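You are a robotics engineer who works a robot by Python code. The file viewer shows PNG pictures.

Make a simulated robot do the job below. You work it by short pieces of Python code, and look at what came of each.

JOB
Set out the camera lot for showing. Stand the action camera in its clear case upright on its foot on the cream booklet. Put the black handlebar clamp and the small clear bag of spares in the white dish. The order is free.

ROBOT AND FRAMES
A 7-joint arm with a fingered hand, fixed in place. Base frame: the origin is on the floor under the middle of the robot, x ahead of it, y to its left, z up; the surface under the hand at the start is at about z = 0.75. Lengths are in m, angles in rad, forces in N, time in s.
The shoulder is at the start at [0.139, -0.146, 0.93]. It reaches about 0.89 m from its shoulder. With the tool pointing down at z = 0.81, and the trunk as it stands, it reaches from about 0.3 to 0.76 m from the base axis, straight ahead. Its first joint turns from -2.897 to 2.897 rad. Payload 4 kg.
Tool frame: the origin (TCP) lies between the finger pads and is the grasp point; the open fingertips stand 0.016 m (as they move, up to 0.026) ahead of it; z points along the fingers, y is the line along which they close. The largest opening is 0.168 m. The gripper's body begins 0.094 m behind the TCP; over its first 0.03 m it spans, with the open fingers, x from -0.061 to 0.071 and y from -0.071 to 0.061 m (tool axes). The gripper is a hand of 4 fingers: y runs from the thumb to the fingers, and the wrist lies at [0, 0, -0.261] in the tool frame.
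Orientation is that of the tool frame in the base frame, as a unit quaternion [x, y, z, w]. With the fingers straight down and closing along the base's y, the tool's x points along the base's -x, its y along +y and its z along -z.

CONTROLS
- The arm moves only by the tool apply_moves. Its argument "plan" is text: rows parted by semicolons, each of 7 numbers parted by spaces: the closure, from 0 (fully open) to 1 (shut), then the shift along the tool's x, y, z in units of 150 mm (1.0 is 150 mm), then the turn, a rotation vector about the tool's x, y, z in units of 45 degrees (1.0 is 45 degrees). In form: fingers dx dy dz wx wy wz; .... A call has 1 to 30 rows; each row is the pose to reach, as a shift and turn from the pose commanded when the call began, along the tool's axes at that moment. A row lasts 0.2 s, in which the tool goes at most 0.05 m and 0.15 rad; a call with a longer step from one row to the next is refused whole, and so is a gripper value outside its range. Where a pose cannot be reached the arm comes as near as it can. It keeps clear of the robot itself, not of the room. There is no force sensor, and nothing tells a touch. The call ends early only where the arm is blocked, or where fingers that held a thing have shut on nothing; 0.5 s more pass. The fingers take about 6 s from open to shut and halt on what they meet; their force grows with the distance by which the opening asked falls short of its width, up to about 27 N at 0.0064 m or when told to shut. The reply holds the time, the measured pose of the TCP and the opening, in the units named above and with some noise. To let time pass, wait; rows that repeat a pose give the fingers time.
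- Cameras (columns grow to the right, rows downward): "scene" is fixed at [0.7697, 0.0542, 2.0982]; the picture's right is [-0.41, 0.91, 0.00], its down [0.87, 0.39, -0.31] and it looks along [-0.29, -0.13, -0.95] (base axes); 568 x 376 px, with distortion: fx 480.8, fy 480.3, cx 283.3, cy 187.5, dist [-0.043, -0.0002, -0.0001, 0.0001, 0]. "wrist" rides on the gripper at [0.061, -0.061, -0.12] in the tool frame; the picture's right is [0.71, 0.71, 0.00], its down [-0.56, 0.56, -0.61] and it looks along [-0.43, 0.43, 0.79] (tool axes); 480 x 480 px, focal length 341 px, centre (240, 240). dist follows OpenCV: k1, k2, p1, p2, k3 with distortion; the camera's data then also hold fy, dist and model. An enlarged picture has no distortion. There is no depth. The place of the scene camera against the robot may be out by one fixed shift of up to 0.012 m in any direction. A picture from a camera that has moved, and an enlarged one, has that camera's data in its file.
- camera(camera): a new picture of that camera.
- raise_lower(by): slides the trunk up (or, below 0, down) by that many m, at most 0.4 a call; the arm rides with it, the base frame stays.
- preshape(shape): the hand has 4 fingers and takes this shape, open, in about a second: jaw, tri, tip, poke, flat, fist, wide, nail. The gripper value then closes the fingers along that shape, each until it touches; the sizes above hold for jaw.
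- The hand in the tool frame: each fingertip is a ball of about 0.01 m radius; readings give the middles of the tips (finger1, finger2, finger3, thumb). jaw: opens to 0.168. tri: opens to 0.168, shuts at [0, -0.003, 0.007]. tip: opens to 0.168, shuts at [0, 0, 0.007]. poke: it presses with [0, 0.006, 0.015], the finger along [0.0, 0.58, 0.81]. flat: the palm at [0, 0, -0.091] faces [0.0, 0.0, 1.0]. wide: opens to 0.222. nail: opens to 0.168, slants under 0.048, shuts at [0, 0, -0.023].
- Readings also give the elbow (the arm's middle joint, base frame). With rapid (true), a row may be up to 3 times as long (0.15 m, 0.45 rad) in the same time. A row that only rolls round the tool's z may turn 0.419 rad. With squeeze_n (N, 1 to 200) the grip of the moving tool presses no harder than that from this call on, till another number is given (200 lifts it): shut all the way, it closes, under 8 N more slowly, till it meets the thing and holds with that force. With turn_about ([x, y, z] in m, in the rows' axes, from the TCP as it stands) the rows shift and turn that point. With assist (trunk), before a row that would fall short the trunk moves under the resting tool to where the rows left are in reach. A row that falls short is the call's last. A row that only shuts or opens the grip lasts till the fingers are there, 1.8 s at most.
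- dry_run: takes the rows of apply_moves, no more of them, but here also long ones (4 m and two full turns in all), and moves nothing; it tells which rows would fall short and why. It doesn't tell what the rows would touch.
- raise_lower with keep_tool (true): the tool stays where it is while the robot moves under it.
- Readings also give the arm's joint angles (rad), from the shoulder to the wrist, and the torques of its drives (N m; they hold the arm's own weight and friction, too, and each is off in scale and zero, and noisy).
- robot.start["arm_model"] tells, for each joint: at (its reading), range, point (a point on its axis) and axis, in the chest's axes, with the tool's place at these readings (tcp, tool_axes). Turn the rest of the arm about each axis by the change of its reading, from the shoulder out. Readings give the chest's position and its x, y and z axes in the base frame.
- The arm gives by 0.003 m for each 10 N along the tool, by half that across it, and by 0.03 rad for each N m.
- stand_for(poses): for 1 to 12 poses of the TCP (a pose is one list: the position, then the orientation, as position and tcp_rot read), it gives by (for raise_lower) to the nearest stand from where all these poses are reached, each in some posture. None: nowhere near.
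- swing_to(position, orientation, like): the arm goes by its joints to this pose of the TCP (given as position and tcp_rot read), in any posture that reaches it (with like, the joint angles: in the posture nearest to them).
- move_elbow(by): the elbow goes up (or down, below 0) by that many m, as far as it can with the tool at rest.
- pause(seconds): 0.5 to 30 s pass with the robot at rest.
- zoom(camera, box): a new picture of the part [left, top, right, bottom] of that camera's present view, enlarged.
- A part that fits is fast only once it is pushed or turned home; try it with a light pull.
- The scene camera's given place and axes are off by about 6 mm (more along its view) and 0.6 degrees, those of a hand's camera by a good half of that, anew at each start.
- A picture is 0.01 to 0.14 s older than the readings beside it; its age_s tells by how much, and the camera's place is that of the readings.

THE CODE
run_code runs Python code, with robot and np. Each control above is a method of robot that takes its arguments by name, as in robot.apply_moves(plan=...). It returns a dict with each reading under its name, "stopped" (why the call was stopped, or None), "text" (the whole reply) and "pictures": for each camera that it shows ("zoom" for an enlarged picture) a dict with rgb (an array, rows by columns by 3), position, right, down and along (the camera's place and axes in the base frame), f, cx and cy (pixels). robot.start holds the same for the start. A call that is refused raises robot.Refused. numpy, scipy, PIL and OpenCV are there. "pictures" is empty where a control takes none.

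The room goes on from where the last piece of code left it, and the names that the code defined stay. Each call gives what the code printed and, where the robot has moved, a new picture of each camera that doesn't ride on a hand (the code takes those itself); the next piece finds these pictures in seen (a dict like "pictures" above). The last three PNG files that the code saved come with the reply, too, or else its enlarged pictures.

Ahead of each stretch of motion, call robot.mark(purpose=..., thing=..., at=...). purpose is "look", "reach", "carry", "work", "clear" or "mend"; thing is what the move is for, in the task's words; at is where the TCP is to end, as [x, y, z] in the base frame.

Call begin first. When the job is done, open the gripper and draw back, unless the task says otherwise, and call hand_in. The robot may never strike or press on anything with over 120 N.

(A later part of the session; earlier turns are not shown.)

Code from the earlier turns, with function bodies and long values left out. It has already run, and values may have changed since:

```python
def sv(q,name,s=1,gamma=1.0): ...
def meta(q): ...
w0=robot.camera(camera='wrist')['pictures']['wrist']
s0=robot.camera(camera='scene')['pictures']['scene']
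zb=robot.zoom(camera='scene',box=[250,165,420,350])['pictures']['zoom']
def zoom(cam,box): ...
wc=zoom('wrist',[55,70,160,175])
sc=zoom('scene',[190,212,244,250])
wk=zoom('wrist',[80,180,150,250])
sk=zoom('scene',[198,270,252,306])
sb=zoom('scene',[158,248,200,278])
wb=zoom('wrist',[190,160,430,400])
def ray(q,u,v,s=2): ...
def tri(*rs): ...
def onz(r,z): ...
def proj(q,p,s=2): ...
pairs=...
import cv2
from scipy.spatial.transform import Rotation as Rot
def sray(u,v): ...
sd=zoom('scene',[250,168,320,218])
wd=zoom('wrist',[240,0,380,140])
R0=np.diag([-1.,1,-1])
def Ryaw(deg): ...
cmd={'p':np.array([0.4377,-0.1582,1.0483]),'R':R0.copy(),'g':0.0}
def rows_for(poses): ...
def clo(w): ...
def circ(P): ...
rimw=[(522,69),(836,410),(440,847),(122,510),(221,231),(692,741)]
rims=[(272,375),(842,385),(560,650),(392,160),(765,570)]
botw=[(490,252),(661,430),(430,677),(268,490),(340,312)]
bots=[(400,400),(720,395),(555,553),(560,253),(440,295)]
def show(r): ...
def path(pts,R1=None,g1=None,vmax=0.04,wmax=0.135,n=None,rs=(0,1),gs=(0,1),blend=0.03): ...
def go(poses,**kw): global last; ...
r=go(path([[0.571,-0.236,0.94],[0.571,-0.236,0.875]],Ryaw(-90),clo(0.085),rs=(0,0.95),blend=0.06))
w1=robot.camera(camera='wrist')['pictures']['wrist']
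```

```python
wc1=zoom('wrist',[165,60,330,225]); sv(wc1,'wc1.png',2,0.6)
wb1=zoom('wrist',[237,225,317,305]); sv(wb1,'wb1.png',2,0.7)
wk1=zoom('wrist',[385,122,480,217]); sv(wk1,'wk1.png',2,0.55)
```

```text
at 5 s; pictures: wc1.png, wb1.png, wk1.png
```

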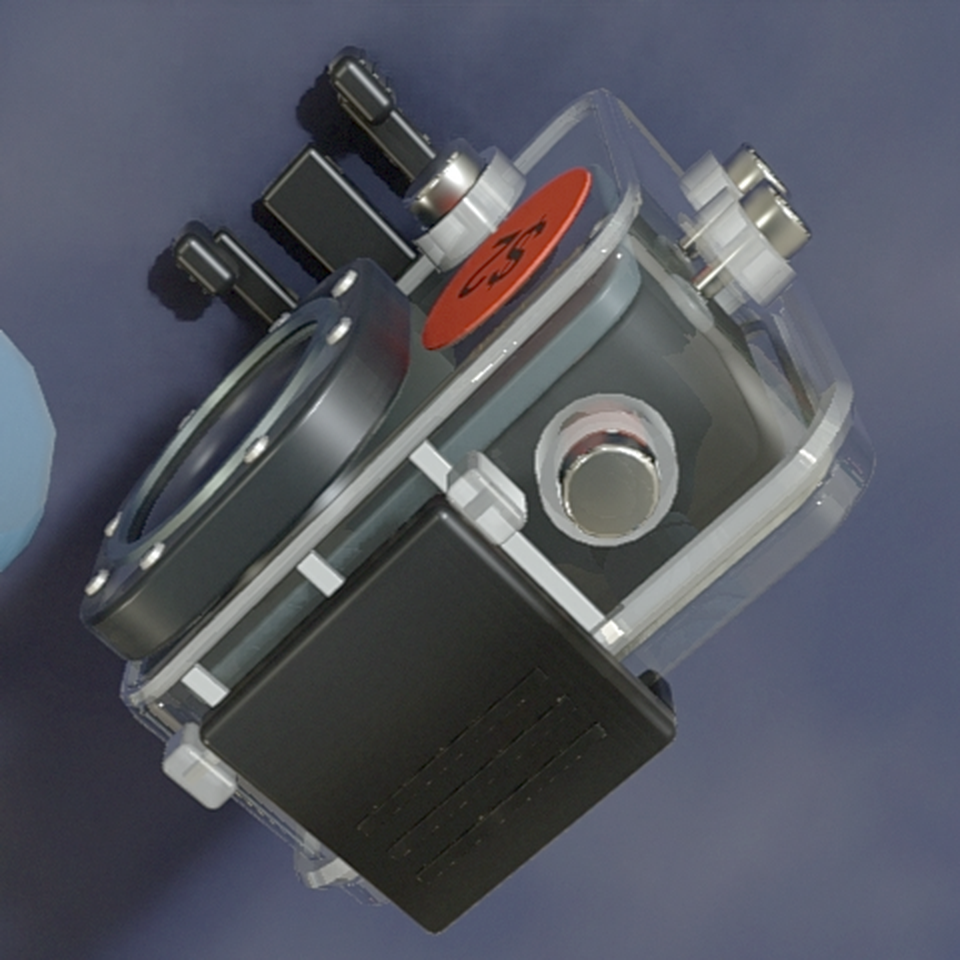

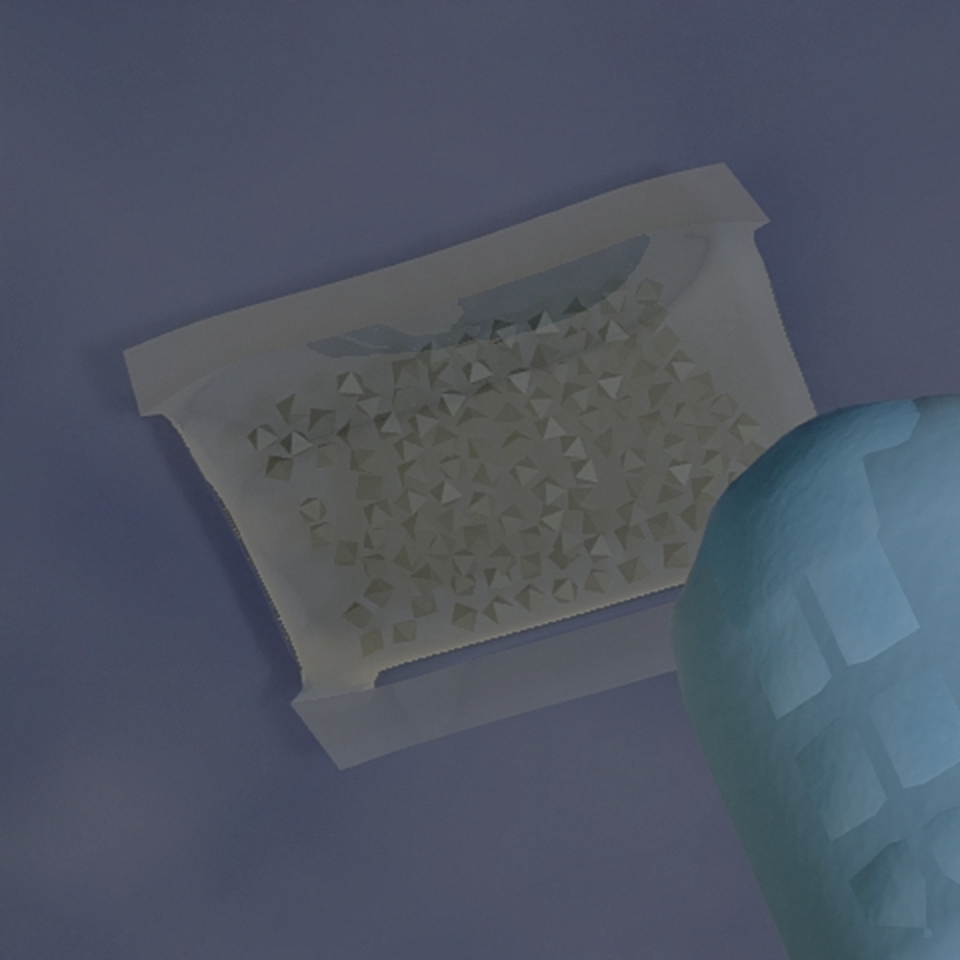

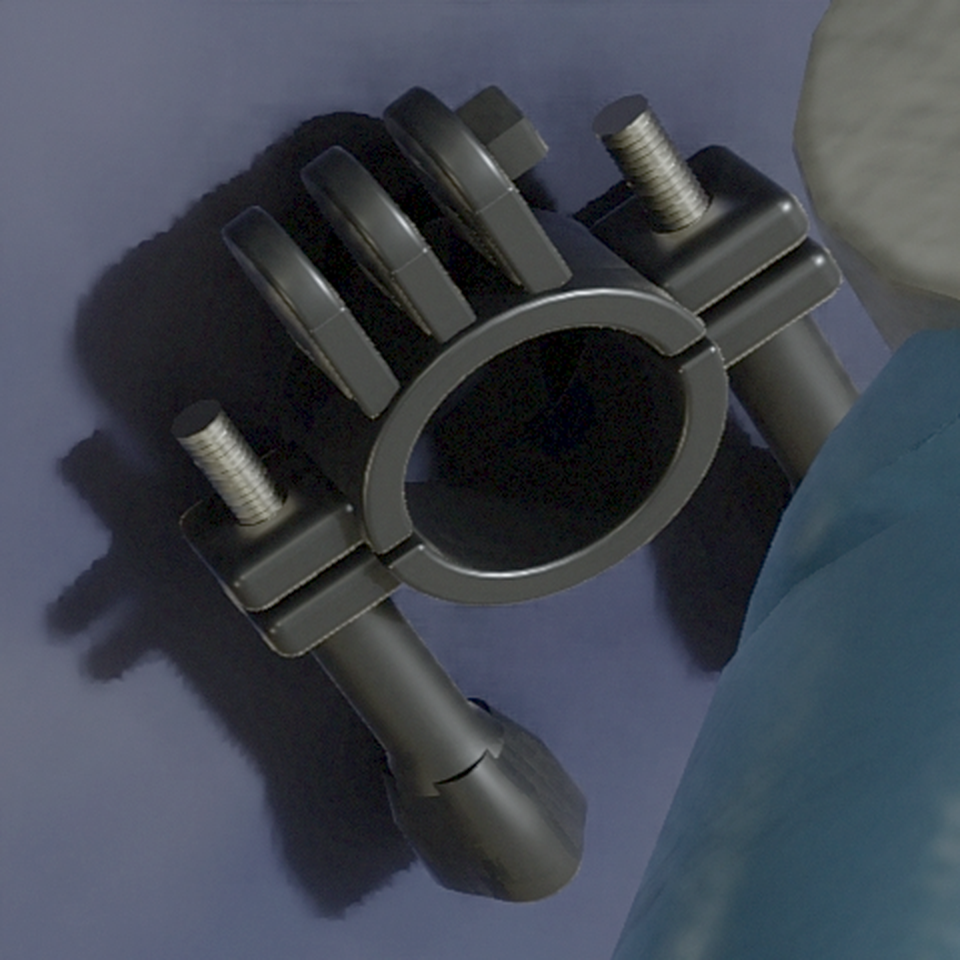

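```python
from scipy.optimize import least_squares
for q in (s0,sc,sk,sb,zb,sd): q['view']='s'
for q in (w0,wc,wk,wb,wd): q['view']='w0'
for q in (w1,wc1,wb1,wk1): q['view']='w1'
obs={k:list(v) for k,v in pairs.items() if k not in('knobL','knobR')}
def add(k,*o): obs.setdefault(k,[]).extend(o)
add('shutter',(wc1,610,490));add('latch FL',(wc1,203,731));add('latch FR',(wc1,443,505));add('latch BR',(wc1,676,737));add('latch BL',(wc1,435,934))
add('prong',(wc1,362,88));add('clamp ring',(wk1,547,449));add('screwL',(wk1,197,420));add('screwR',(wk1,621,116))
add('tongueL',(wc,696,201),(wc1,265,200));add('tongueR',(wc,747,250),(wc1,310,150))
add('scr_tr',(wc,612,429),(wc1,338,331));add('scr_br',(wc,646,389),(wc1,345,283));add('scr_t2',(wc,506,391),(wc1,257,450));add('scr_t1',(wc,387,293),(wc1,151,556));add('scr_tl',(wc,335,196),(wc1,97,582))
add('sticker',(wc,695,557),(wc1,507,258))
add('bagA',(sb,582,94),(wb1,123,352));add('bagB',(sb,848,398),(wb1,724,163));add('bagD',(sb,247,388),(wb1,341,769));add('bagA2',(sb,524,131),(wb1,140,415));add('bagB2',(sb,808,453),(wb1,770,221));add('bagD2',(sb,293,335),(wb1,291,704))
add('gapL',(wk,438,456),(sk,503,296),(wk1,398,551));add('gapR',(wk,620,581),(sk,653,367),(wk1,692,352))
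def corr(q,X,views):
    v=q['view'];B=np.array([q['right'],q['down'],q['along']]).T
    e=X[0:6] if v=='s' else X[6:12]
    if v!='s' and v in views: i=12+6*views.index(v); e=e+X[i:i+6]
    B2=B@Rot.from_rotvec(e[3:]).as_matrix()
    return dict(position=q['position']+B@e[:3],right=B2[:,0],down=B2[:,1],along=B2[:,2],f=q['f'],cx=q['cx'],cy=q['cy'])
def BA(pr=True):
    global X,views,PT
    views=sorted({o[0]['view'] for v in obs.values() for o in v}-{'s'})
    keys=list(obs);nc=12+6*len(views)
    sig=np.r_[[.008,.008,.01,.007,.007,.007],[.002,.002,.003,.004,.004,.004],np.tile([.0004]*3+[.0012]*3,len(views))]
    x0=np.r_[np.zeros(nc),np.concatenate([tri(*[ray(*o) for o in obs[k]])[0] for k in keys])]
    def res(x):
        out=[x[:nc]/sig];cache={}
        for i,k in enumerate(keys):
            p=x[nc+3*i:nc+3*i+3]
            for q,u,v in obs[k]:
                if id(q) not in cache: cache[id(q)]=corr(q,x,views)
                out.append((proj(cache[id(q)],p)-[u,v])/3.0)
        return np.concatenate(out)
    s=least_squares(res,x0,x_scale=0.001,loss='soft_l1');X=s.x[:nc]
    cov=np.linalg.inv(s.jac.T@s.jac);sd_=np.sqrt(np.diag(cov))
    PT={k:s.x[nc+3*i:nc+3*i+3] for i,k in enumerate(keys)}
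    print('cost',s.cost,X.reshape(-1,6))
    if pr:
        for i,k in enumerate(keys): print(k,PT[k],sd_[nc+3*i:nc+3*i+3])
BA()
C=lambda q:corr(q,X,views)
```

```text
cost 12.318224875427171 [[ 0.0052 -0.0027 -0.0079 -0.0007  0.0008 -0.0007]
 [-0.001   0.0002  0.0012  0.0056  0.0015  0.002 ]
 [-0.     -0.      0.0001  0.0002  0.0001 -0.    ]
 [-0.      0.     -0.      0.0001  0.      0.0002]]
shutter [ 0.5677 -0.2112  0.828 ] [0.0009 0.0008 0.0031]
latch FL [ 0.5588 -0.2553  0.8256] [0.0008 0.0007 0.003 ]
latch FR [ 0.5588 -0.2232  0.8257] [0.0009 0.0008 0.0031]
latch BR [ 0.5905 -0.2231  0.8266] [0.001  0.0008 0.0031]
latch BL [ 0.5902 -0.2552  0.8271] [0.001  0.0008 0.003 ]
sidebtn [ 0.5675 -0.1883  0.8042] [0.001  0.0009 0.0032]
sidebtn2 [ 0.5676 -0.1883  0.79  ] [0.001  0.0009 0.0032]
prong [ 0.5383 -0.2162  0.7545] [0.0009 0.0009 0.0036]
clamp ring [ 0.6904 -0.1489  0.7631] [0.0017 0.0013 0.0033]
screwL [ 0.6757 -0.1654  0.7555] [0.0016 0.0012 0.0034]
screwR [ 0.6757 -0.1327  0.7556] [0.0017 0.0013 0.0034]
$1 [0.6417 0.0249 0.8746] [0.0023 0.0025 0.0037]
corner [ 0.4026 -0.0043  0.8733] [0.0013 0.0026 0.0042]
corner2 [0.6603 0.0112 0.8737] [0.0024 0.0025 0.0036]
lineend [0.4353 0.0393 0.874 ] [0.0015 0.0029 0.0041]
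V [0.5931 0.1413 0.8744] [0.0023 0.0034 0.0038]
redcorner [ 0.666  -0.01    0.7608] [0.0024 0.0024 0.0044]
tongueL [ 0.5399 -0.2331  0.7509] [0.0008 0.0008 0.0034]
tongueR [ 0.5397 -0.2251  0.7524] [0.0008 0.0008 0.0034]
scr_tr [ 0.5458 -0.2238  0.8063] [0.0009 0.0008 0.0032]
scr_br [ 0.5459 -0.2237  0.7913] [0.0009 0.0008 0.0033]
scr_t2 [ 0.546  -0.2343  0.8161] [0.0008 0.0007 0.0031]
scr_t1 [ 0.5458 -0.249   0.8165] [0.0008 0.0007 0.0031]
scr_tl [ 0.5458 -0.2594  0.806 ] [0.0008 0.0007 0.0031]
sticker [ 0.5528 -0.2085  0.8038] [0.001  0.0008 0.0033]
bagA [ 0.6569 -0.3121  0.7541] [0.0014 0.0012 0.0033]
bagB [ 0.6755 -0.2682  0.7537] [0.0015 0.0011 0.0033]
bagD [ 0.7023 -0.3309  0.754 ] [0.0017 0.0014 0.0033]
bagA2 [ 0.6633 -0.3164  0.7527] [0.0014 0.0012 0.0033]
bagB2 [ 0.6828 -0.2696  0.7528] [0.0016 0.0012 0.0033]
bagD2 [ 0.6947 -0.3294  0.7528] [0.0017 0.0014 0.0033]
gapL [ 0.6903 -0.1602  0.7634] [0.0017 0.0013 0.0033]
gapR [ 0.6906 -0.138   0.7631] [0.0017 0.0014 0.0033]
at 5 s; pictures: none, as the robot has not moved
```

```python
robot.mark(purpose='reach',thing='action camera in its clear case',at=[0.569,-0.236,0.811])
P=path([[0.569,-0.236,0.811]],None,clo(0.064),vmax=0.02)
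P+= [(P[-1][0],P[-1][1],1.0)]
r2=go(P,squeeze_n=14)
w2=robot.camera(camera='wrist')['pictures']['wrist']; sv(w2,'w2.png',2,0.7); w2['view']='w2'
wc2=zoom('wrist',[130,90,370,330]); sv(wc2,'wc2.png',2,0.6); wc2['view']='w2'
```

```text
stopped None
time_s 8.2
position [0.5706, -0.2348, 0.8112]
tcp_rot [0.705, 0.709, -0.001, 0.0]
gripper_width 0.0425
shape tip
fingertips [[0.1108, 0.0, -0.0014], [-0.0001, 0.0297, 0.0063], [-0.1102, -0.0003, -0.003], [-0.0004, -0.0289, 0.0057]]
joint angles [1.775, -1.616, 1.337, 0.229, -0.197, 1.578, 0.033]
joint torques [0.55, -0.82, -18.98, -6.9, -0.02, 0.08, 0.04]
chest position [0.0001, 0.0011, 1.0095]
rows 6 cmd [ 0.569 -0.236  0.811] err [0.0016 0.0012 0.0002] roterr [-0.0014  0.0014  0.0057]
at 8 s; pictures: scene, w2.png, wc2.png
```

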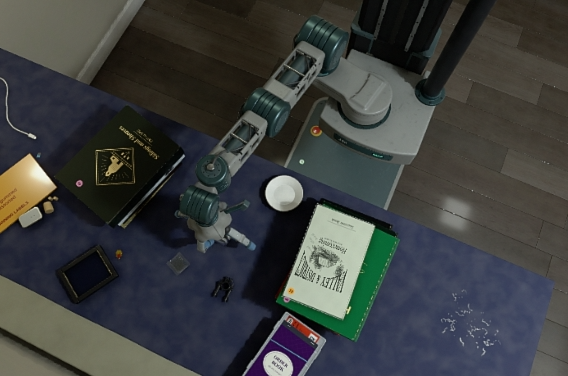

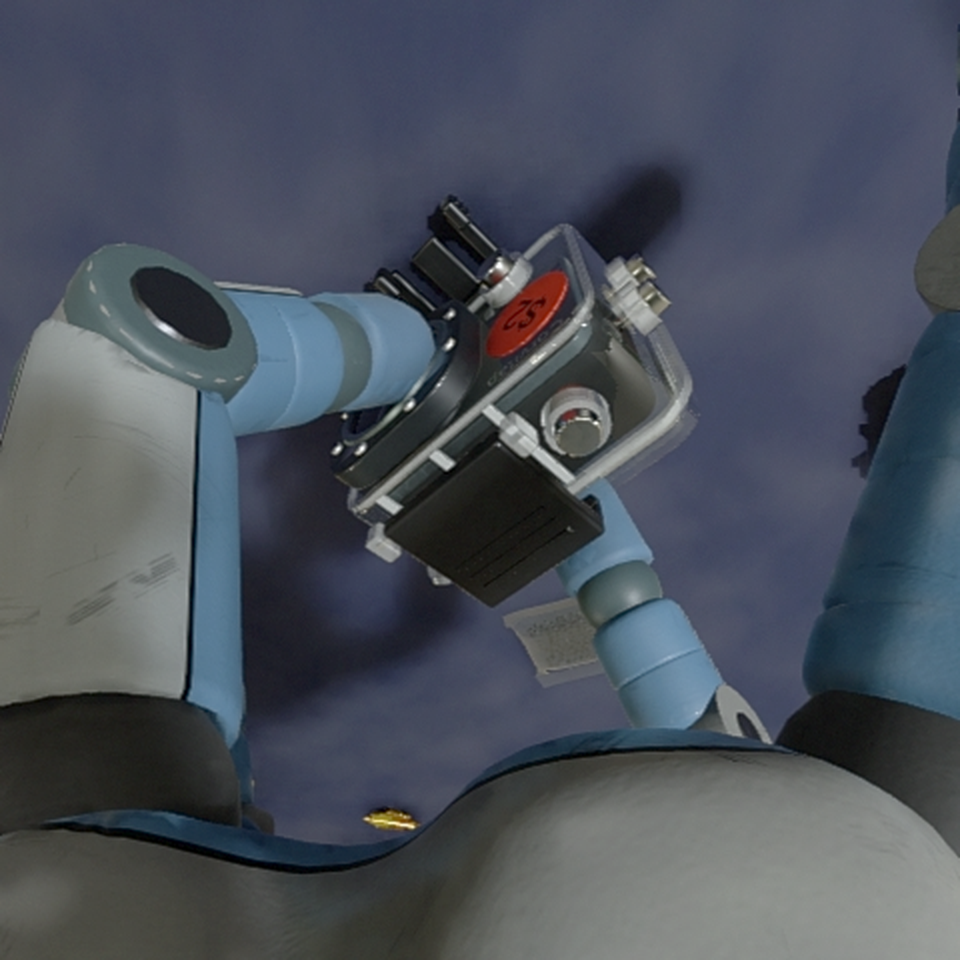

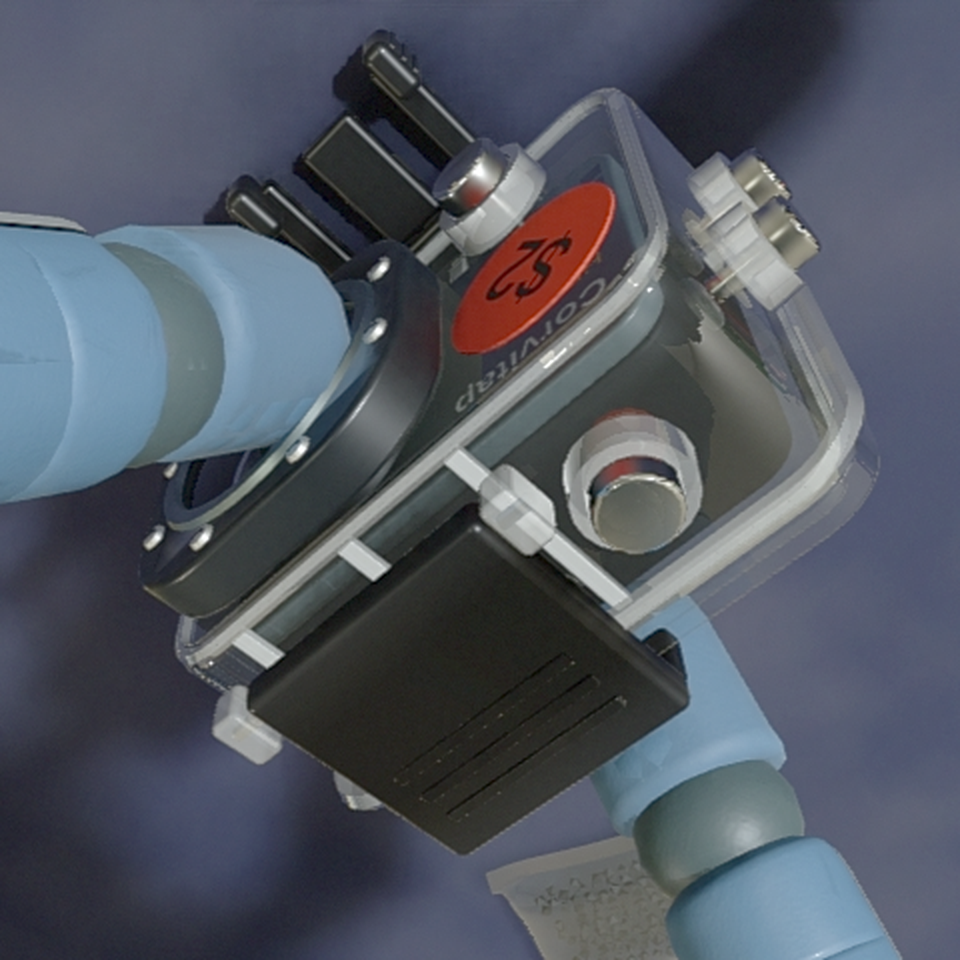

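```python
wb2=zoom('wrist',[240,285,310,355]); sv(wb2,'wb2.png',2,0.7); wb2['view']='w2'
for k in ('shutter','latch FL','latch FR','latch BR','latch BL','tongueL','tongueR','scr_tr','sticker'): print(k,proj(C(wc2),PT[k]))
cs=np.array([onz(ray(C(zb),*u),0.874) for u in [(493,157),(728,243),(598,629),(355,530)]]);print(cs,cs.mean(0))
robot.mark(purpose='carry',thing='action camera in its clear case',at=[0.53,0.085,0.937])
r3=go(path([[0.569,-0.236,0.985],[0.53,0.085,0.985],[0.53,0.085,0.957]],vmax=0.035,blend=0.09))
w3=robot.camera(camera='wrist')['pictures']['wrist']; sv(w3,'w3.png',2,0.9); w3['view']='w3'
wc3=zoom('wrist',[130,90,370,330]); sv(wc3,'wc3.png',2,0.7); wc3['view']='w3'
```

```text
shutter [610.3382 508.8708]
latch FL [225.1716 695.9955]
latch FR [446.7042 513.8174]
latch BR [665.6544 701.1717]
latch BL [441.2138 853.5726]
tongueL [292.1396 160.0759]
tongueR [330.8731 120.1738]
scr_tr [350.2086 332.1324]
sticker [508.3056 266.8483]
[[ 0.4026 -0.0041  0.874 ]
 [ 0.394   0.1585  0.874 ]
 [ 0.6542  0.1713  0.874 ]
 [ 0.6605  0.011   0.874 ]] [0.5278 0.0842 0.874 ]
stopped None
time_s 12.9
position [0.5317, 0.0863, 0.9571]
tcp_rot [0.705, 0.709, -0.001, -0.001]
gripper_width 0.0425
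shape tip
fingertips [[0.0985, -0.0004, 0.0058], [-0.0001, 0.0297, 0.0063], [-0.0982, -0.0003, 0.0056], [-0.0004, -0.0289, 0.0057]]
joint angles [1.051, -1.583, 0.529, 1.166, -0.009, 1.449, 0.539]
joint torques [0.37, -0.94, -14.48, -7.59, 0.07, 0.12, -0.04]
chest position [-0.0001, 0.001, 1.009]
rows 20 cmd [0.53  0.085 0.957] err [0.0017 0.0013 0.0001] roterr [-0.      0.0028  0.0057]
at 13 s; pictures: scene, wb2.png, w3.png, wc3.png
```

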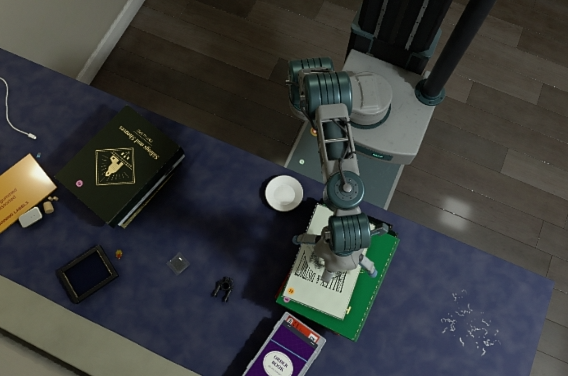

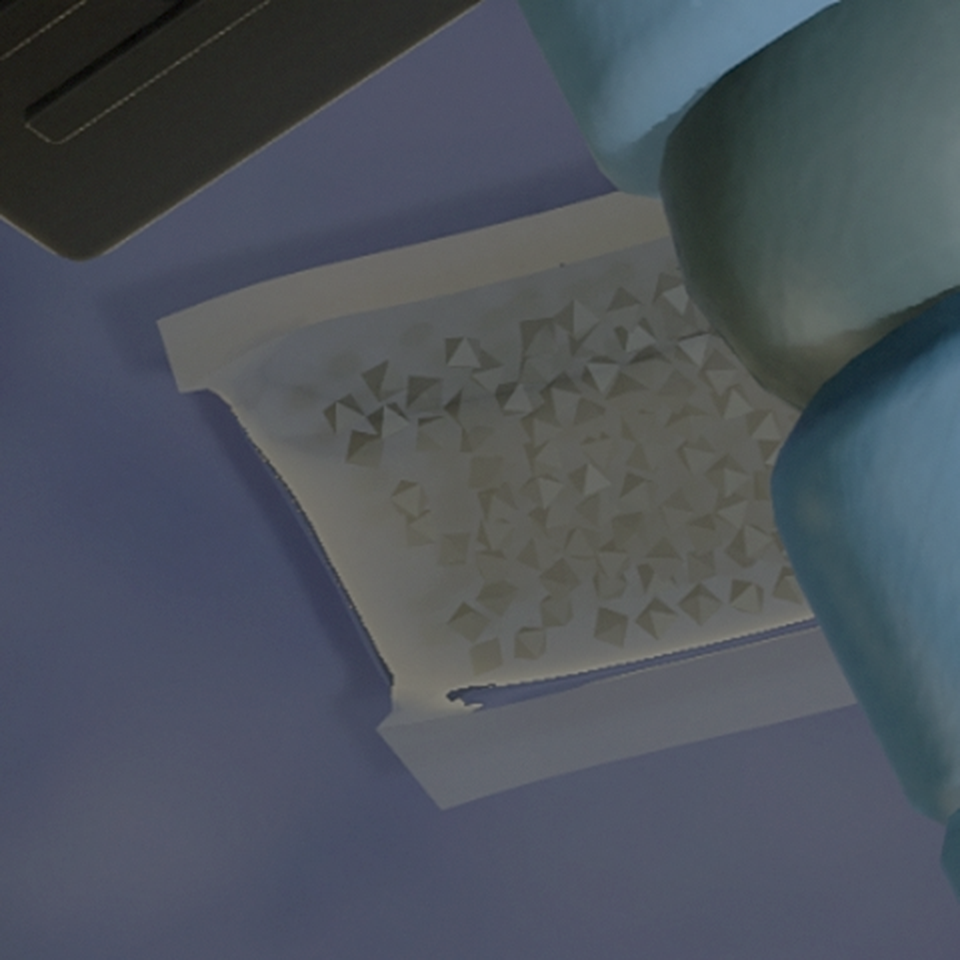

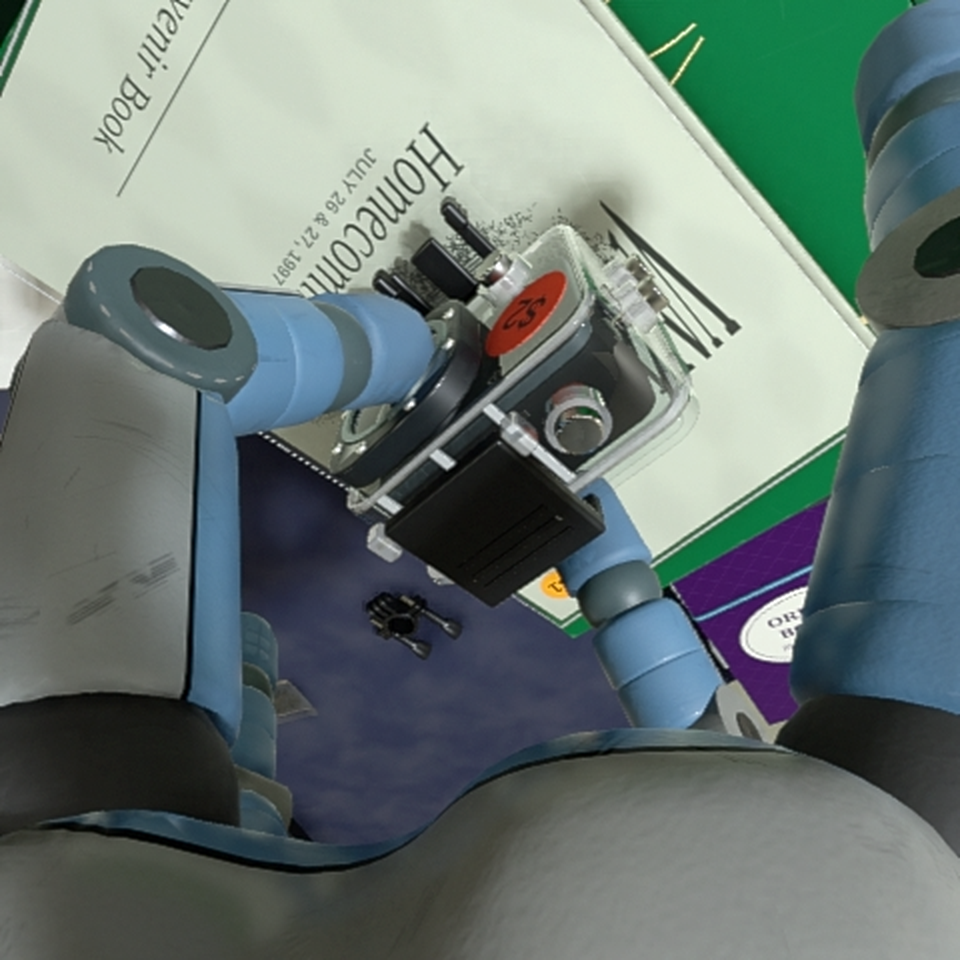

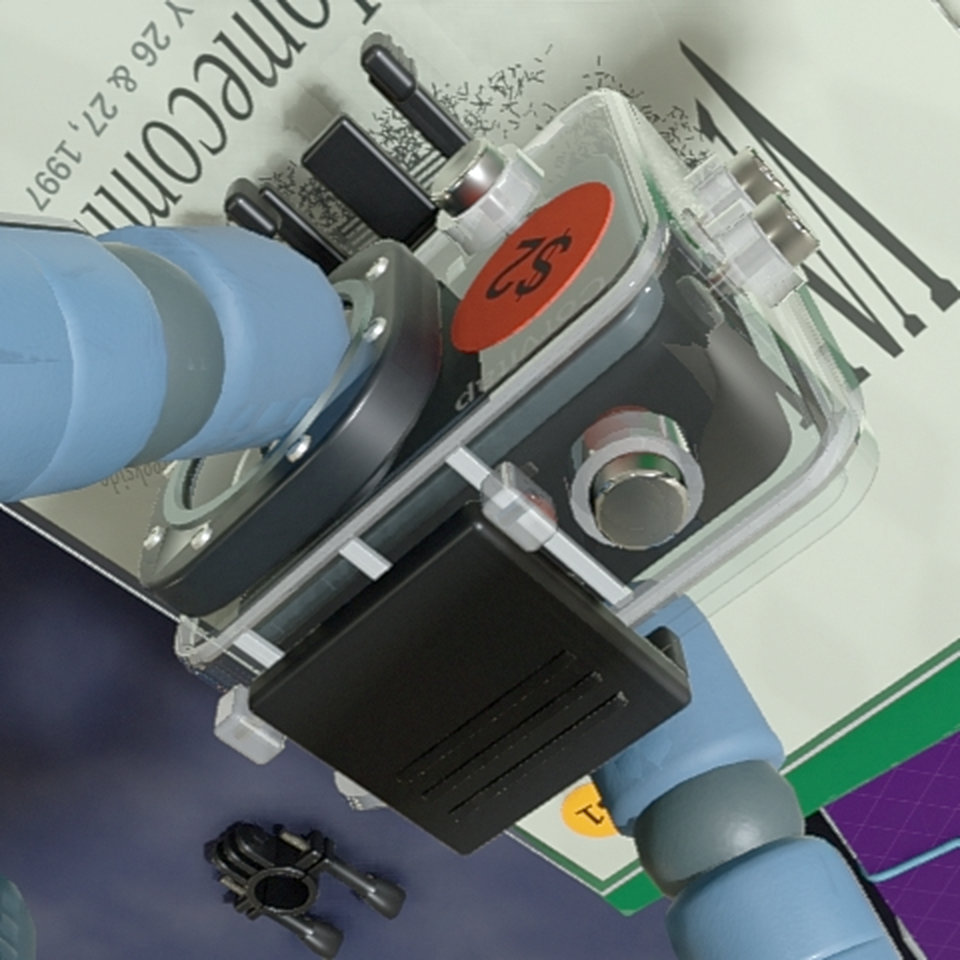

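```python
wk3=zoom('wrist',[165,275,245,355]); sv(wk3,'wk3.png',2,0.5); wk3['view']='w3'
wl3=zoom('wrist',[30,0,250,220]); sv(wl3,'wl3.png',2,1); wl3['view']='w3'
wv3=zoom('wrist',[270,80,400,210]); sv(wv3,'wv3.png',2,1); wv3['view']='w3'
for q,ks in ((wk3,['clamp ring','screwL','screwR','gapL','gapR']),(wl3,['lineend']),(wv3,['V']),(wb2,['bagA','bagA2','bagD2','bagD'])):
    for k in ks: print(k,proj(C(q),PT[k]))
```

```text
clamp ring [428.6879 441.6155]
screwL [246.6297 398.5121]
screwR [430.7549 261.7269]
gapL [364.007  489.0568]
gapR [493.3127 397.6192]
lineend [137.9641 409.2884]
V [745.0795 592.2703]
bagA [121.4252 324.9628]
bagA2 [143.3043 394.3114]
bagD2 [343.3497 731.5674]
bagD [408.7804 811.2564]
at 13 s; pictures: wk3.png, wl3.png, wv3.png
```

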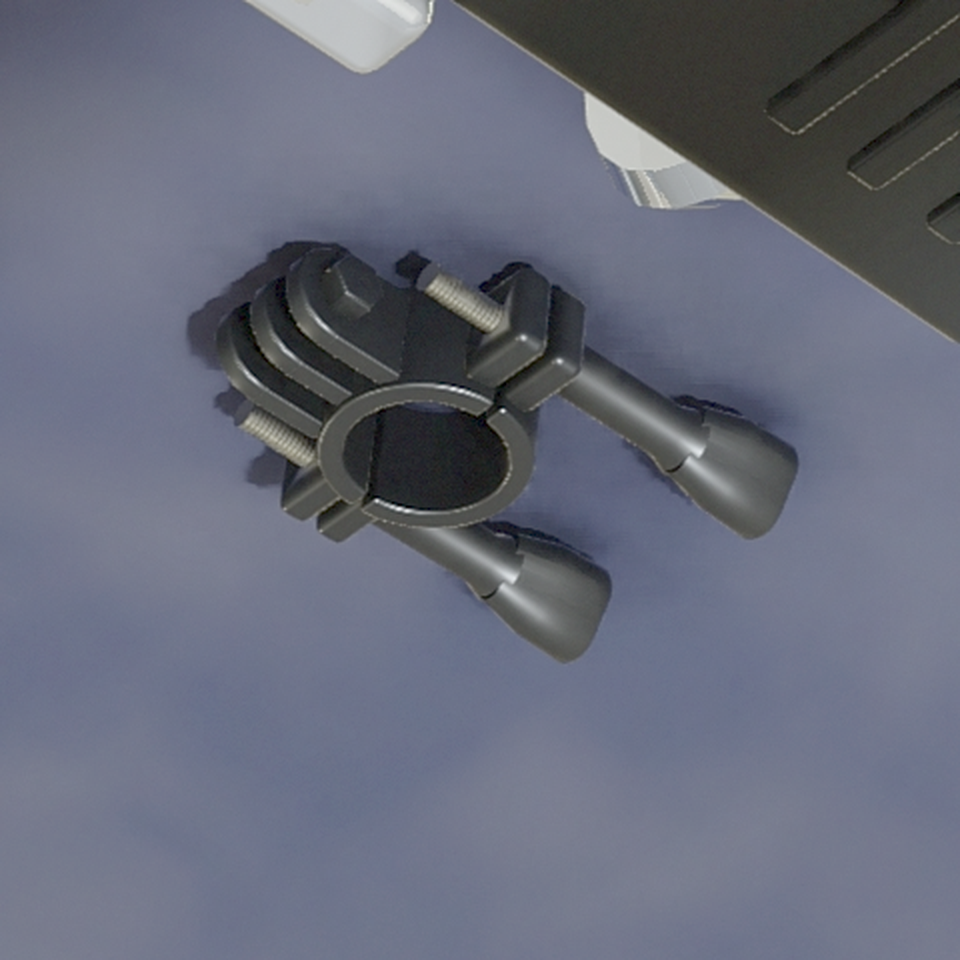

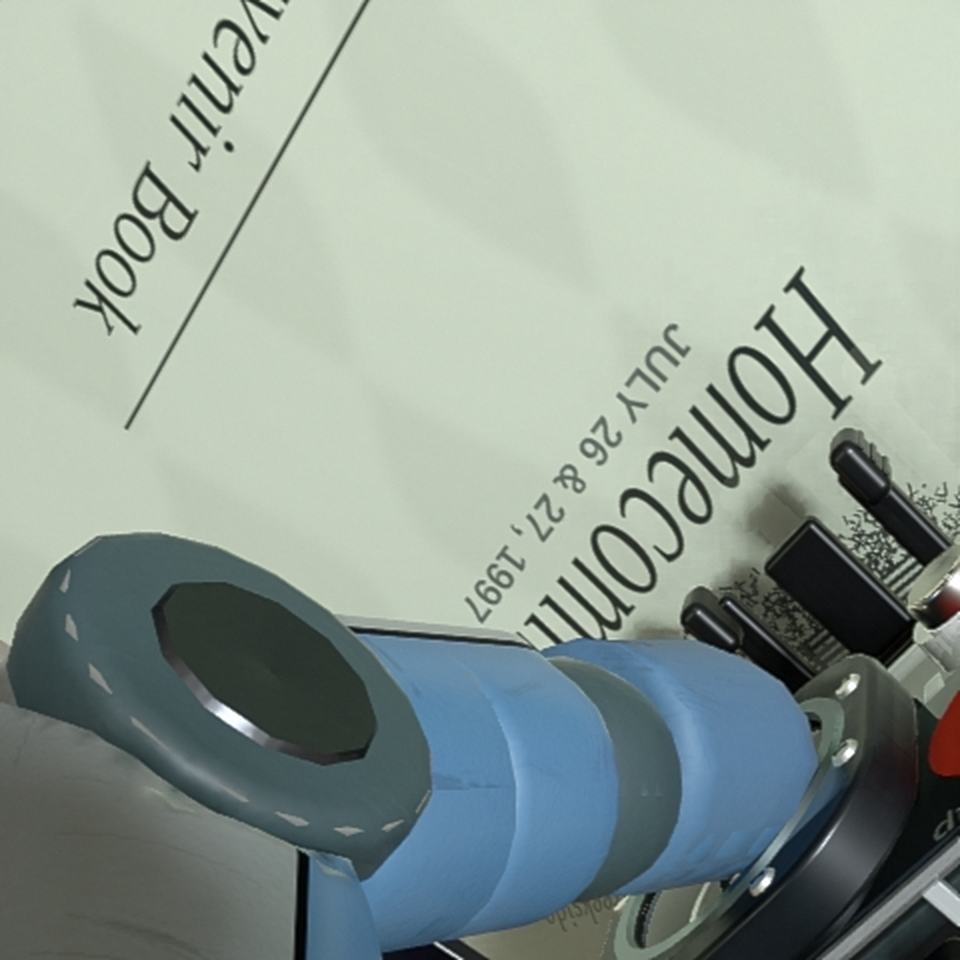

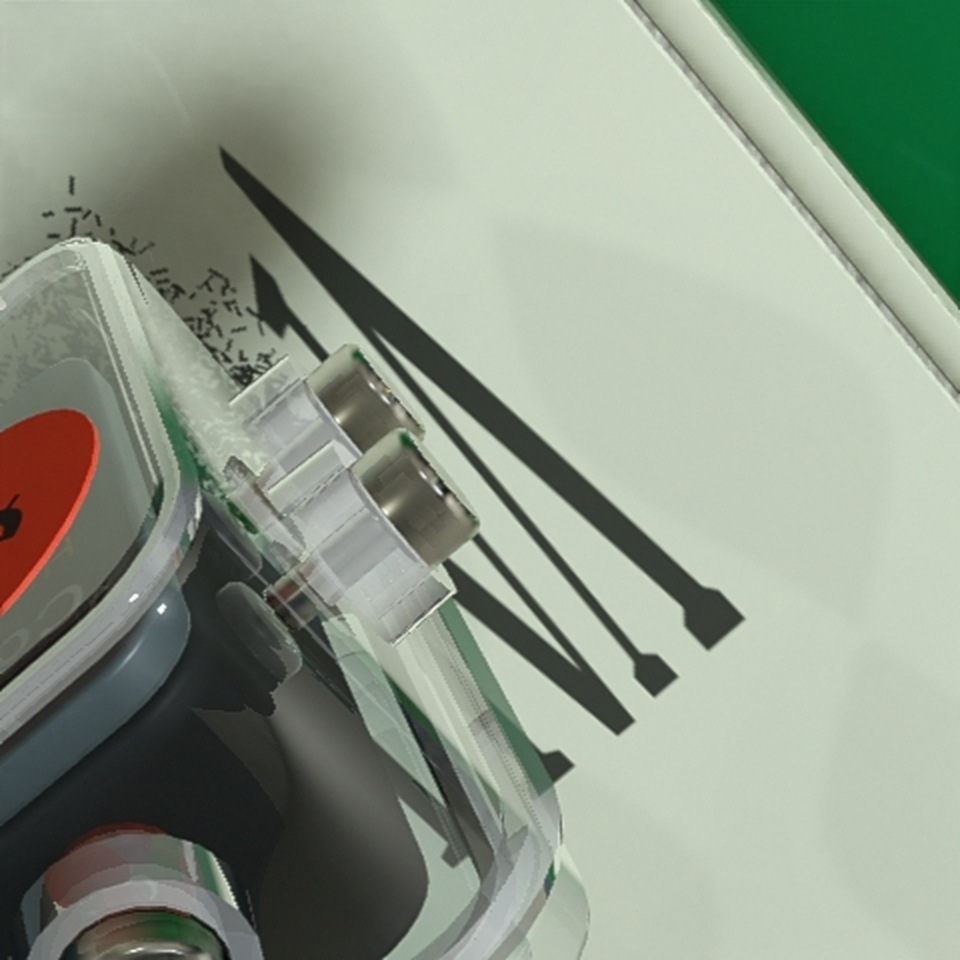

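```python
add('clamp ring',(wk3,426,455));add('screwL',(wk3,244,413));add('screwR',(wk3,427,276));add('gapL',(wk3,363,503));add('gapR',(wk3,491,411))
add('lineend',(wl3,126,429));add('V',(wv3,744,620))
add('bagA',(wb2,157,320));add('bagA2',(wb2,179,391));add('bagD2',(wb2,377,728));add('bagD',(wb2,442,808))
add('idot',(wl3,228,146),(wb,813,369))
BA()
```

```text
cost 16.856935237620732 [[ 0.0034 -0.0034 -0.0017 -0.0015  0.0013 -0.0014]
 [-0.0017  0.0006  0.0017  0.0062  0.0019  0.0036]
 [-0.      0.0001 -0.     -0.0003  0.0001 -0.0001]
 [ 0.0004 -0.     -0.0001  0.0004  0.0011  0.0001]
 [-0.0008  0.0002 -0.     -0.0004 -0.0012  0.0002]
 [ 0.     -0.0002  0.0001  0.0007  0.0001  0.    ]]
shutter [ 0.5678 -0.2112  0.829 ] [0.0007 0.0006 0.0029]
latch FL [ 0.5589 -0.2551  0.8263] [0.0007 0.0006 0.0029]
latch FR [ 0.5589 -0.2231  0.8266] [0.0007 0.0006 0.0029]
latch BR [ 0.5904 -0.223   0.8276] [0.0007 0.0006 0.0029]
latch BL [ 0.5902 -0.255   0.8279] [0.0007 0.0006 0.0029]
sidebtn [ 0.5675 -0.1883  0.8053] [0.0007 0.0006 0.003 ]
sidebtn2 [ 0.5676 -0.1883  0.7912] [0.0007 0.0007 0.003 ]
prong [ 0.5385 -0.2161  0.7555] [0.0008 0.0007 0.0034]
clamp ring [ 0.6898 -0.1492  0.7646] [0.0008 0.0008 0.003 ]
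screwL [ 0.6751 -0.1656  0.7571] [0.0008 0.0008 0.003 ]
screwR [ 0.6751 -0.1331  0.7572] [0.0008 0.0008 0.003 ]
$1 [0.6412 0.0237 0.8761] [0.0016 0.0017 0.0035]
corner [ 0.4034 -0.0053  0.8751] [0.001  0.0019 0.0039]
corner2 [0.6597 0.01   0.8752] [0.0017 0.0016 0.0035]
lineend [0.4358 0.0373 0.8767] [0.0008 0.001  0.0029]
V [0.5936 0.1394 0.8768] [0.0012 0.001  0.0032]
redcorner [ 0.6654 -0.011   0.7627] [0.0018 0.0016 0.0041]
tongueL [ 0.5402 -0.2329  0.7515] [0.0008 0.0007 0.0033]
tongueR [ 0.54  -0.225  0.753] [0.0008 0.0007 0.0033]
scr_tr [ 0.5459 -0.2237  0.8072] [0.0008 0.0006 0.0031]
scr_br [ 0.5461 -0.2236  0.7922] [0.0008 0.0006 0.0032]
scr_t2 [ 0.5462 -0.2342  0.8169] [0.0007 0.0006 0.003 ]
scr_t1 [ 0.5459 -0.2488  0.8172] [0.0007 0.0006 0.003 ]
scr_tl [ 0.546  -0.2592  0.8067] [0.0007 0.0006 0.003 ]
sticker [ 0.5529 -0.2085  0.8048] [0.0008 0.0006 0.0032]
bagA [ 0.6566 -0.3115  0.755 ] [0.0008 0.0009 0.003 ]
bagB [ 0.675  -0.2678  0.7549] [0.0008 0.0008 0.0031]
bagD [ 0.7016 -0.3302  0.755 ] [0.0009 0.001  0.0031]
bagA2 [ 0.6629 -0.3158  0.7537] [0.0009 0.0009 0.0031]
bagB2 [ 0.6823 -0.2692  0.7539] [0.0009 0.0009 0.0031]
bagD2 [ 0.6941 -0.3287  0.7538] [0.0009 0.001  0.0031]
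gapL [ 0.6898 -0.1604  0.7648] [0.0008 0.0008 0.003 ]
gapR [ 0.69   -0.1383  0.7646] [0.0008 0.0008 0.003 ]
idot [0.4289 0.0743 0.8756] [0.0008 0.001  0.003 ]
at 13 s; pictures: none, as the robot has not moved
```

```python
robot.mark(purpose='carry',thing='action camera in its clear case',at=[0.53,0.085,0.9378])
r4=go(path([[0.53,0.085,0.9378]],vmax=0.007))
w4=robot.camera(camera='wrist')['pictures']['wrist']; sv(w4,'w4.png',2,0.9); w4['view']='w4'
wc4=zoom('wrist',[130,90,370,330]); sv(wc4,'wc4.png',2,0.7); wc4['view']='w4'
```

```text
stopped None
time_s 14.1
position [0.5308, 0.0857, 0.9393]
tcp_rot [0.705, 0.709, -0.001, 0.0]
gripper_width 0.0425
shape tip
fingertips [[0.0985, -0.0004, 0.0058], [-0.0001, 0.0297, 0.0063], [-0.0982, -0.0003, 0.0056], [-0.0004, -0.0289, 0.0057]]
joint angles [1.073, -1.607, 0.545, 1.206, 0.0, 1.395, 0.532]
joint torques [0.36, -1.38, -13.7, -6.36, -0.03, -0.08, -0.01]
chest position [-0.0, 0.0011, 1.0091]
rows 4 cmd [0.53   0.085  0.9378] err [0.0008 0.0007 0.0015] roterr [-0.0014  0.0014  0.0057]
at 14 s; pictures: scene, w4.png, wc4.png
```

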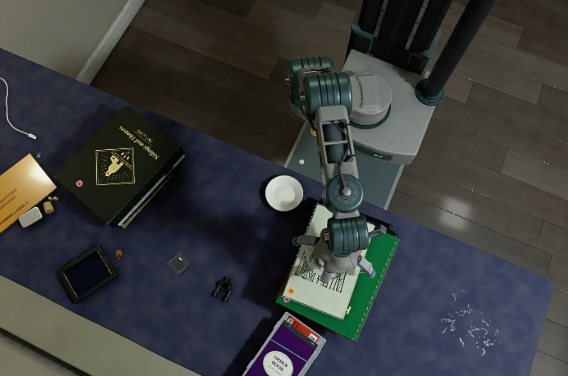

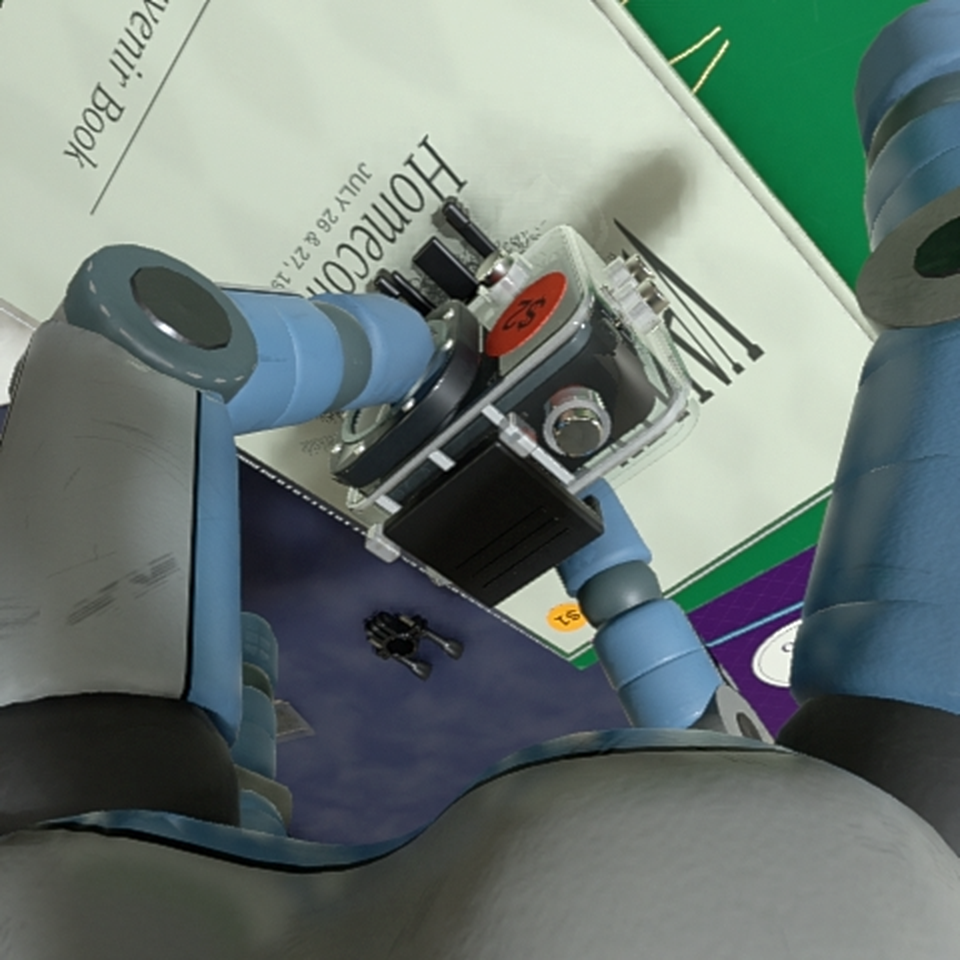

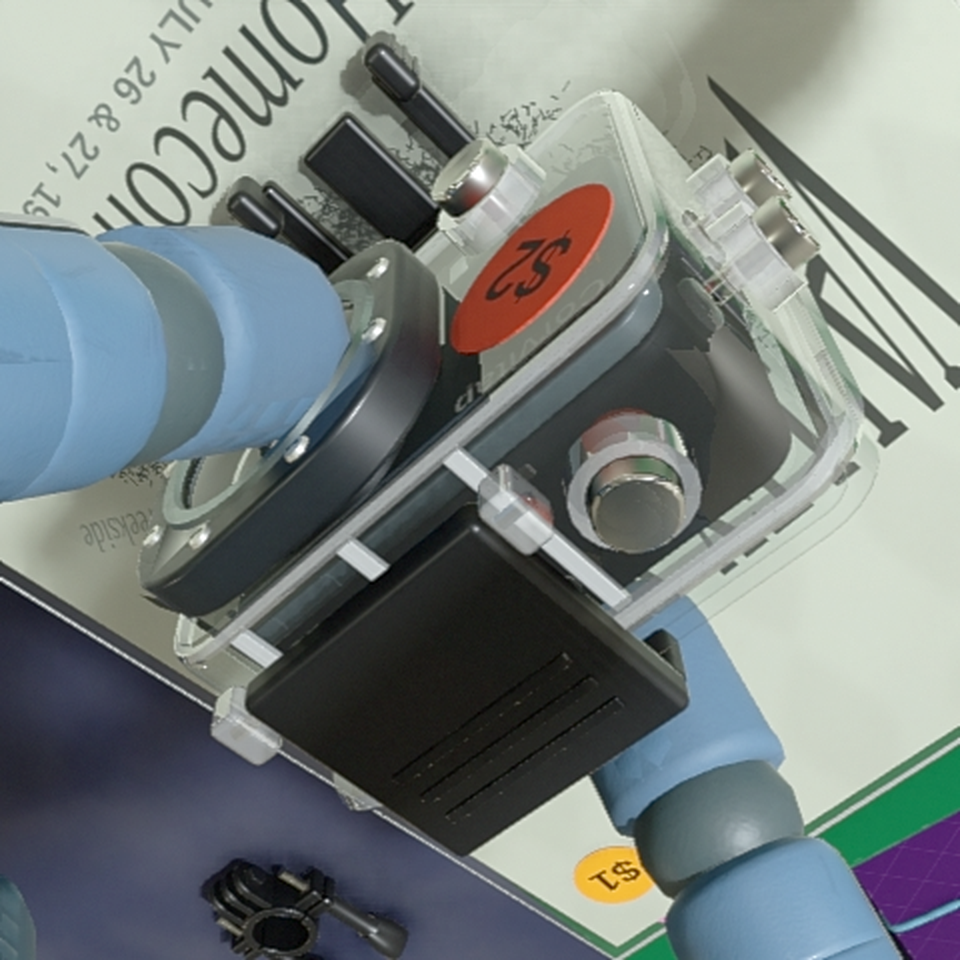

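```python
robot.mark(purpose='clear',thing='action camera in its clear case',at=[0.53,0.085,1.0])
P=[(cmd['p'].copy(),cmd['R'],clo(0.072))]
g_=cmd['g'];cmd['g']=clo(0.072);P+=path([[0.53,0.085,1.0]],vmax=0.025);cmd['g']=g_
r5=go(P)
w5=robot.camera(camera='wrist')['pictures']['wrist']; sv(w5,'w5.png',2,0.9); w5['view']='w5'
boxes={'stack':([0.36,-0.035,0.74],[0.70,0.25,0.878]),'cam':([0.495,0.055,0.87],[0.56,0.135,0.958]),'dark':([0.35,-0.75,0.74],[0.70,-0.41,0.84]),'pbox':([0.69,-0.01,0.74],[0.93,0.17,0.86]),'frame':([0.74,-0.62,0.74],[0.92,-0.435,0.775])}
def clear(P,w=0.07):
    pts=np.array([[s*0.124,0,-0.013] for s in(1,-1)]+[[s*0.11,0,-0.002] for s in(1,-1)]+[[s*0.10,0,-0.06] for s in(1,-1)]+[[0,s*(w/2+.01),0.006] for s in(1,-1)]+[[0,s*(0.063+(w-.043)*0.3),-0.045] for s in(1,-1)]+[[0.075,-0.075,-0.12]])
    out={}
    for k,(lo,hi) in boxes.items():
        out[k]=round(min(np.linalg.norm(np.maximum(0,np.maximum(np.array(lo)-W,W-np.array(hi))),axis=1).min() for W in [p+pts@R.T for p,R,g in P])-0.013,3)
    return out
Pn=path([[0.61,-0.11,1.0],[0.6873,-0.300,0.89],[0.6873,-0.300,0.795]],Ryaw(-23),clo(0.064),rs=(0.05,0.9),blend=0.07)
print(len(Pn),clear(Pn))
if r5['stopped'] is None and min(clear(Pn).values())>0.02 and r5['gripper_width']>0.065:
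    robot.mark(purpose='reach',thing='small clear bag of spares',at=[0.688,-0.299,0.766])
    r6=go(Pn)
    w6=robot.camera(camera='wrist')['pictures']['wrist']; sv(w6,'w6.png',2,0.7); w6['view']='w6'
    wb6=zoom('wrist',[130,90,370,330]); sv(wb6,'wb6.png',2,0.7); wb6['view']='w6'
```

```text
stopped None
time_s 16.3
position [0.53, 0.0868, 1.0006]
tcp_rot [0.705, 0.709, -0.001, -0.001]
gripper_width 0.0722
shape tip
fingertips [[0.124, 0.0003, -0.0116], [-0.0005, 0.0452, 0.007], [-0.1245, -0.0005, -0.0118], [0.0, -0.0449, 0.0059]]
joint angles [0.967, -1.503, 0.471, 1.105, -0.009, 1.567, 0.541]
joint torques [-0.03, -0.61, -13.3, -6.82, 0.08, 0.17, -0.02]
chest position [0.0002, 0.0013, 1.009]
rows 5 cmd [0.53  0.085 1.   ] err [0.     0.0018 0.0006] roterr [-0.      0.0028  0.0057]
19 {'stack': np.float64(0.089), 'cam': np.float64(0.023), 'dark': np.float64(0.032), 'pbox': np.float64(0.137), 'frame': np.float64(0.08)}
stopped None
time_s 20.6
position [0.6871, -0.302, 0.7955]
tcp_rot [0.2, 0.98, 0.001, 0.001]
gripper_width 0.065
shape tip
fingertips [[0.1237, 0.0002, -0.0138], [0.0001, 0.0415, 0.0062], [-0.1239, -0.0001, -0.0133], [0.0001, -0.0418, 0.0062]]
joint angles [0.735, -0.288, 1.388, 0.187, -0.656, 1.566, -0.958]
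joint torques [0.38, -0.79, -18.76, -6.32, 0.01, 0.04, 0.07]
chest position [0.0001, 0.0011, 1.009]
rows 19 cmd [ 0.6873 -0.3     0.795 ] err [-0.0002 -0.002   0.0005] roterr [ 0.0016 -0.0024 -0.0012]
at 21 s; pictures: scene, w5.png, w6.png, wb6.png
```

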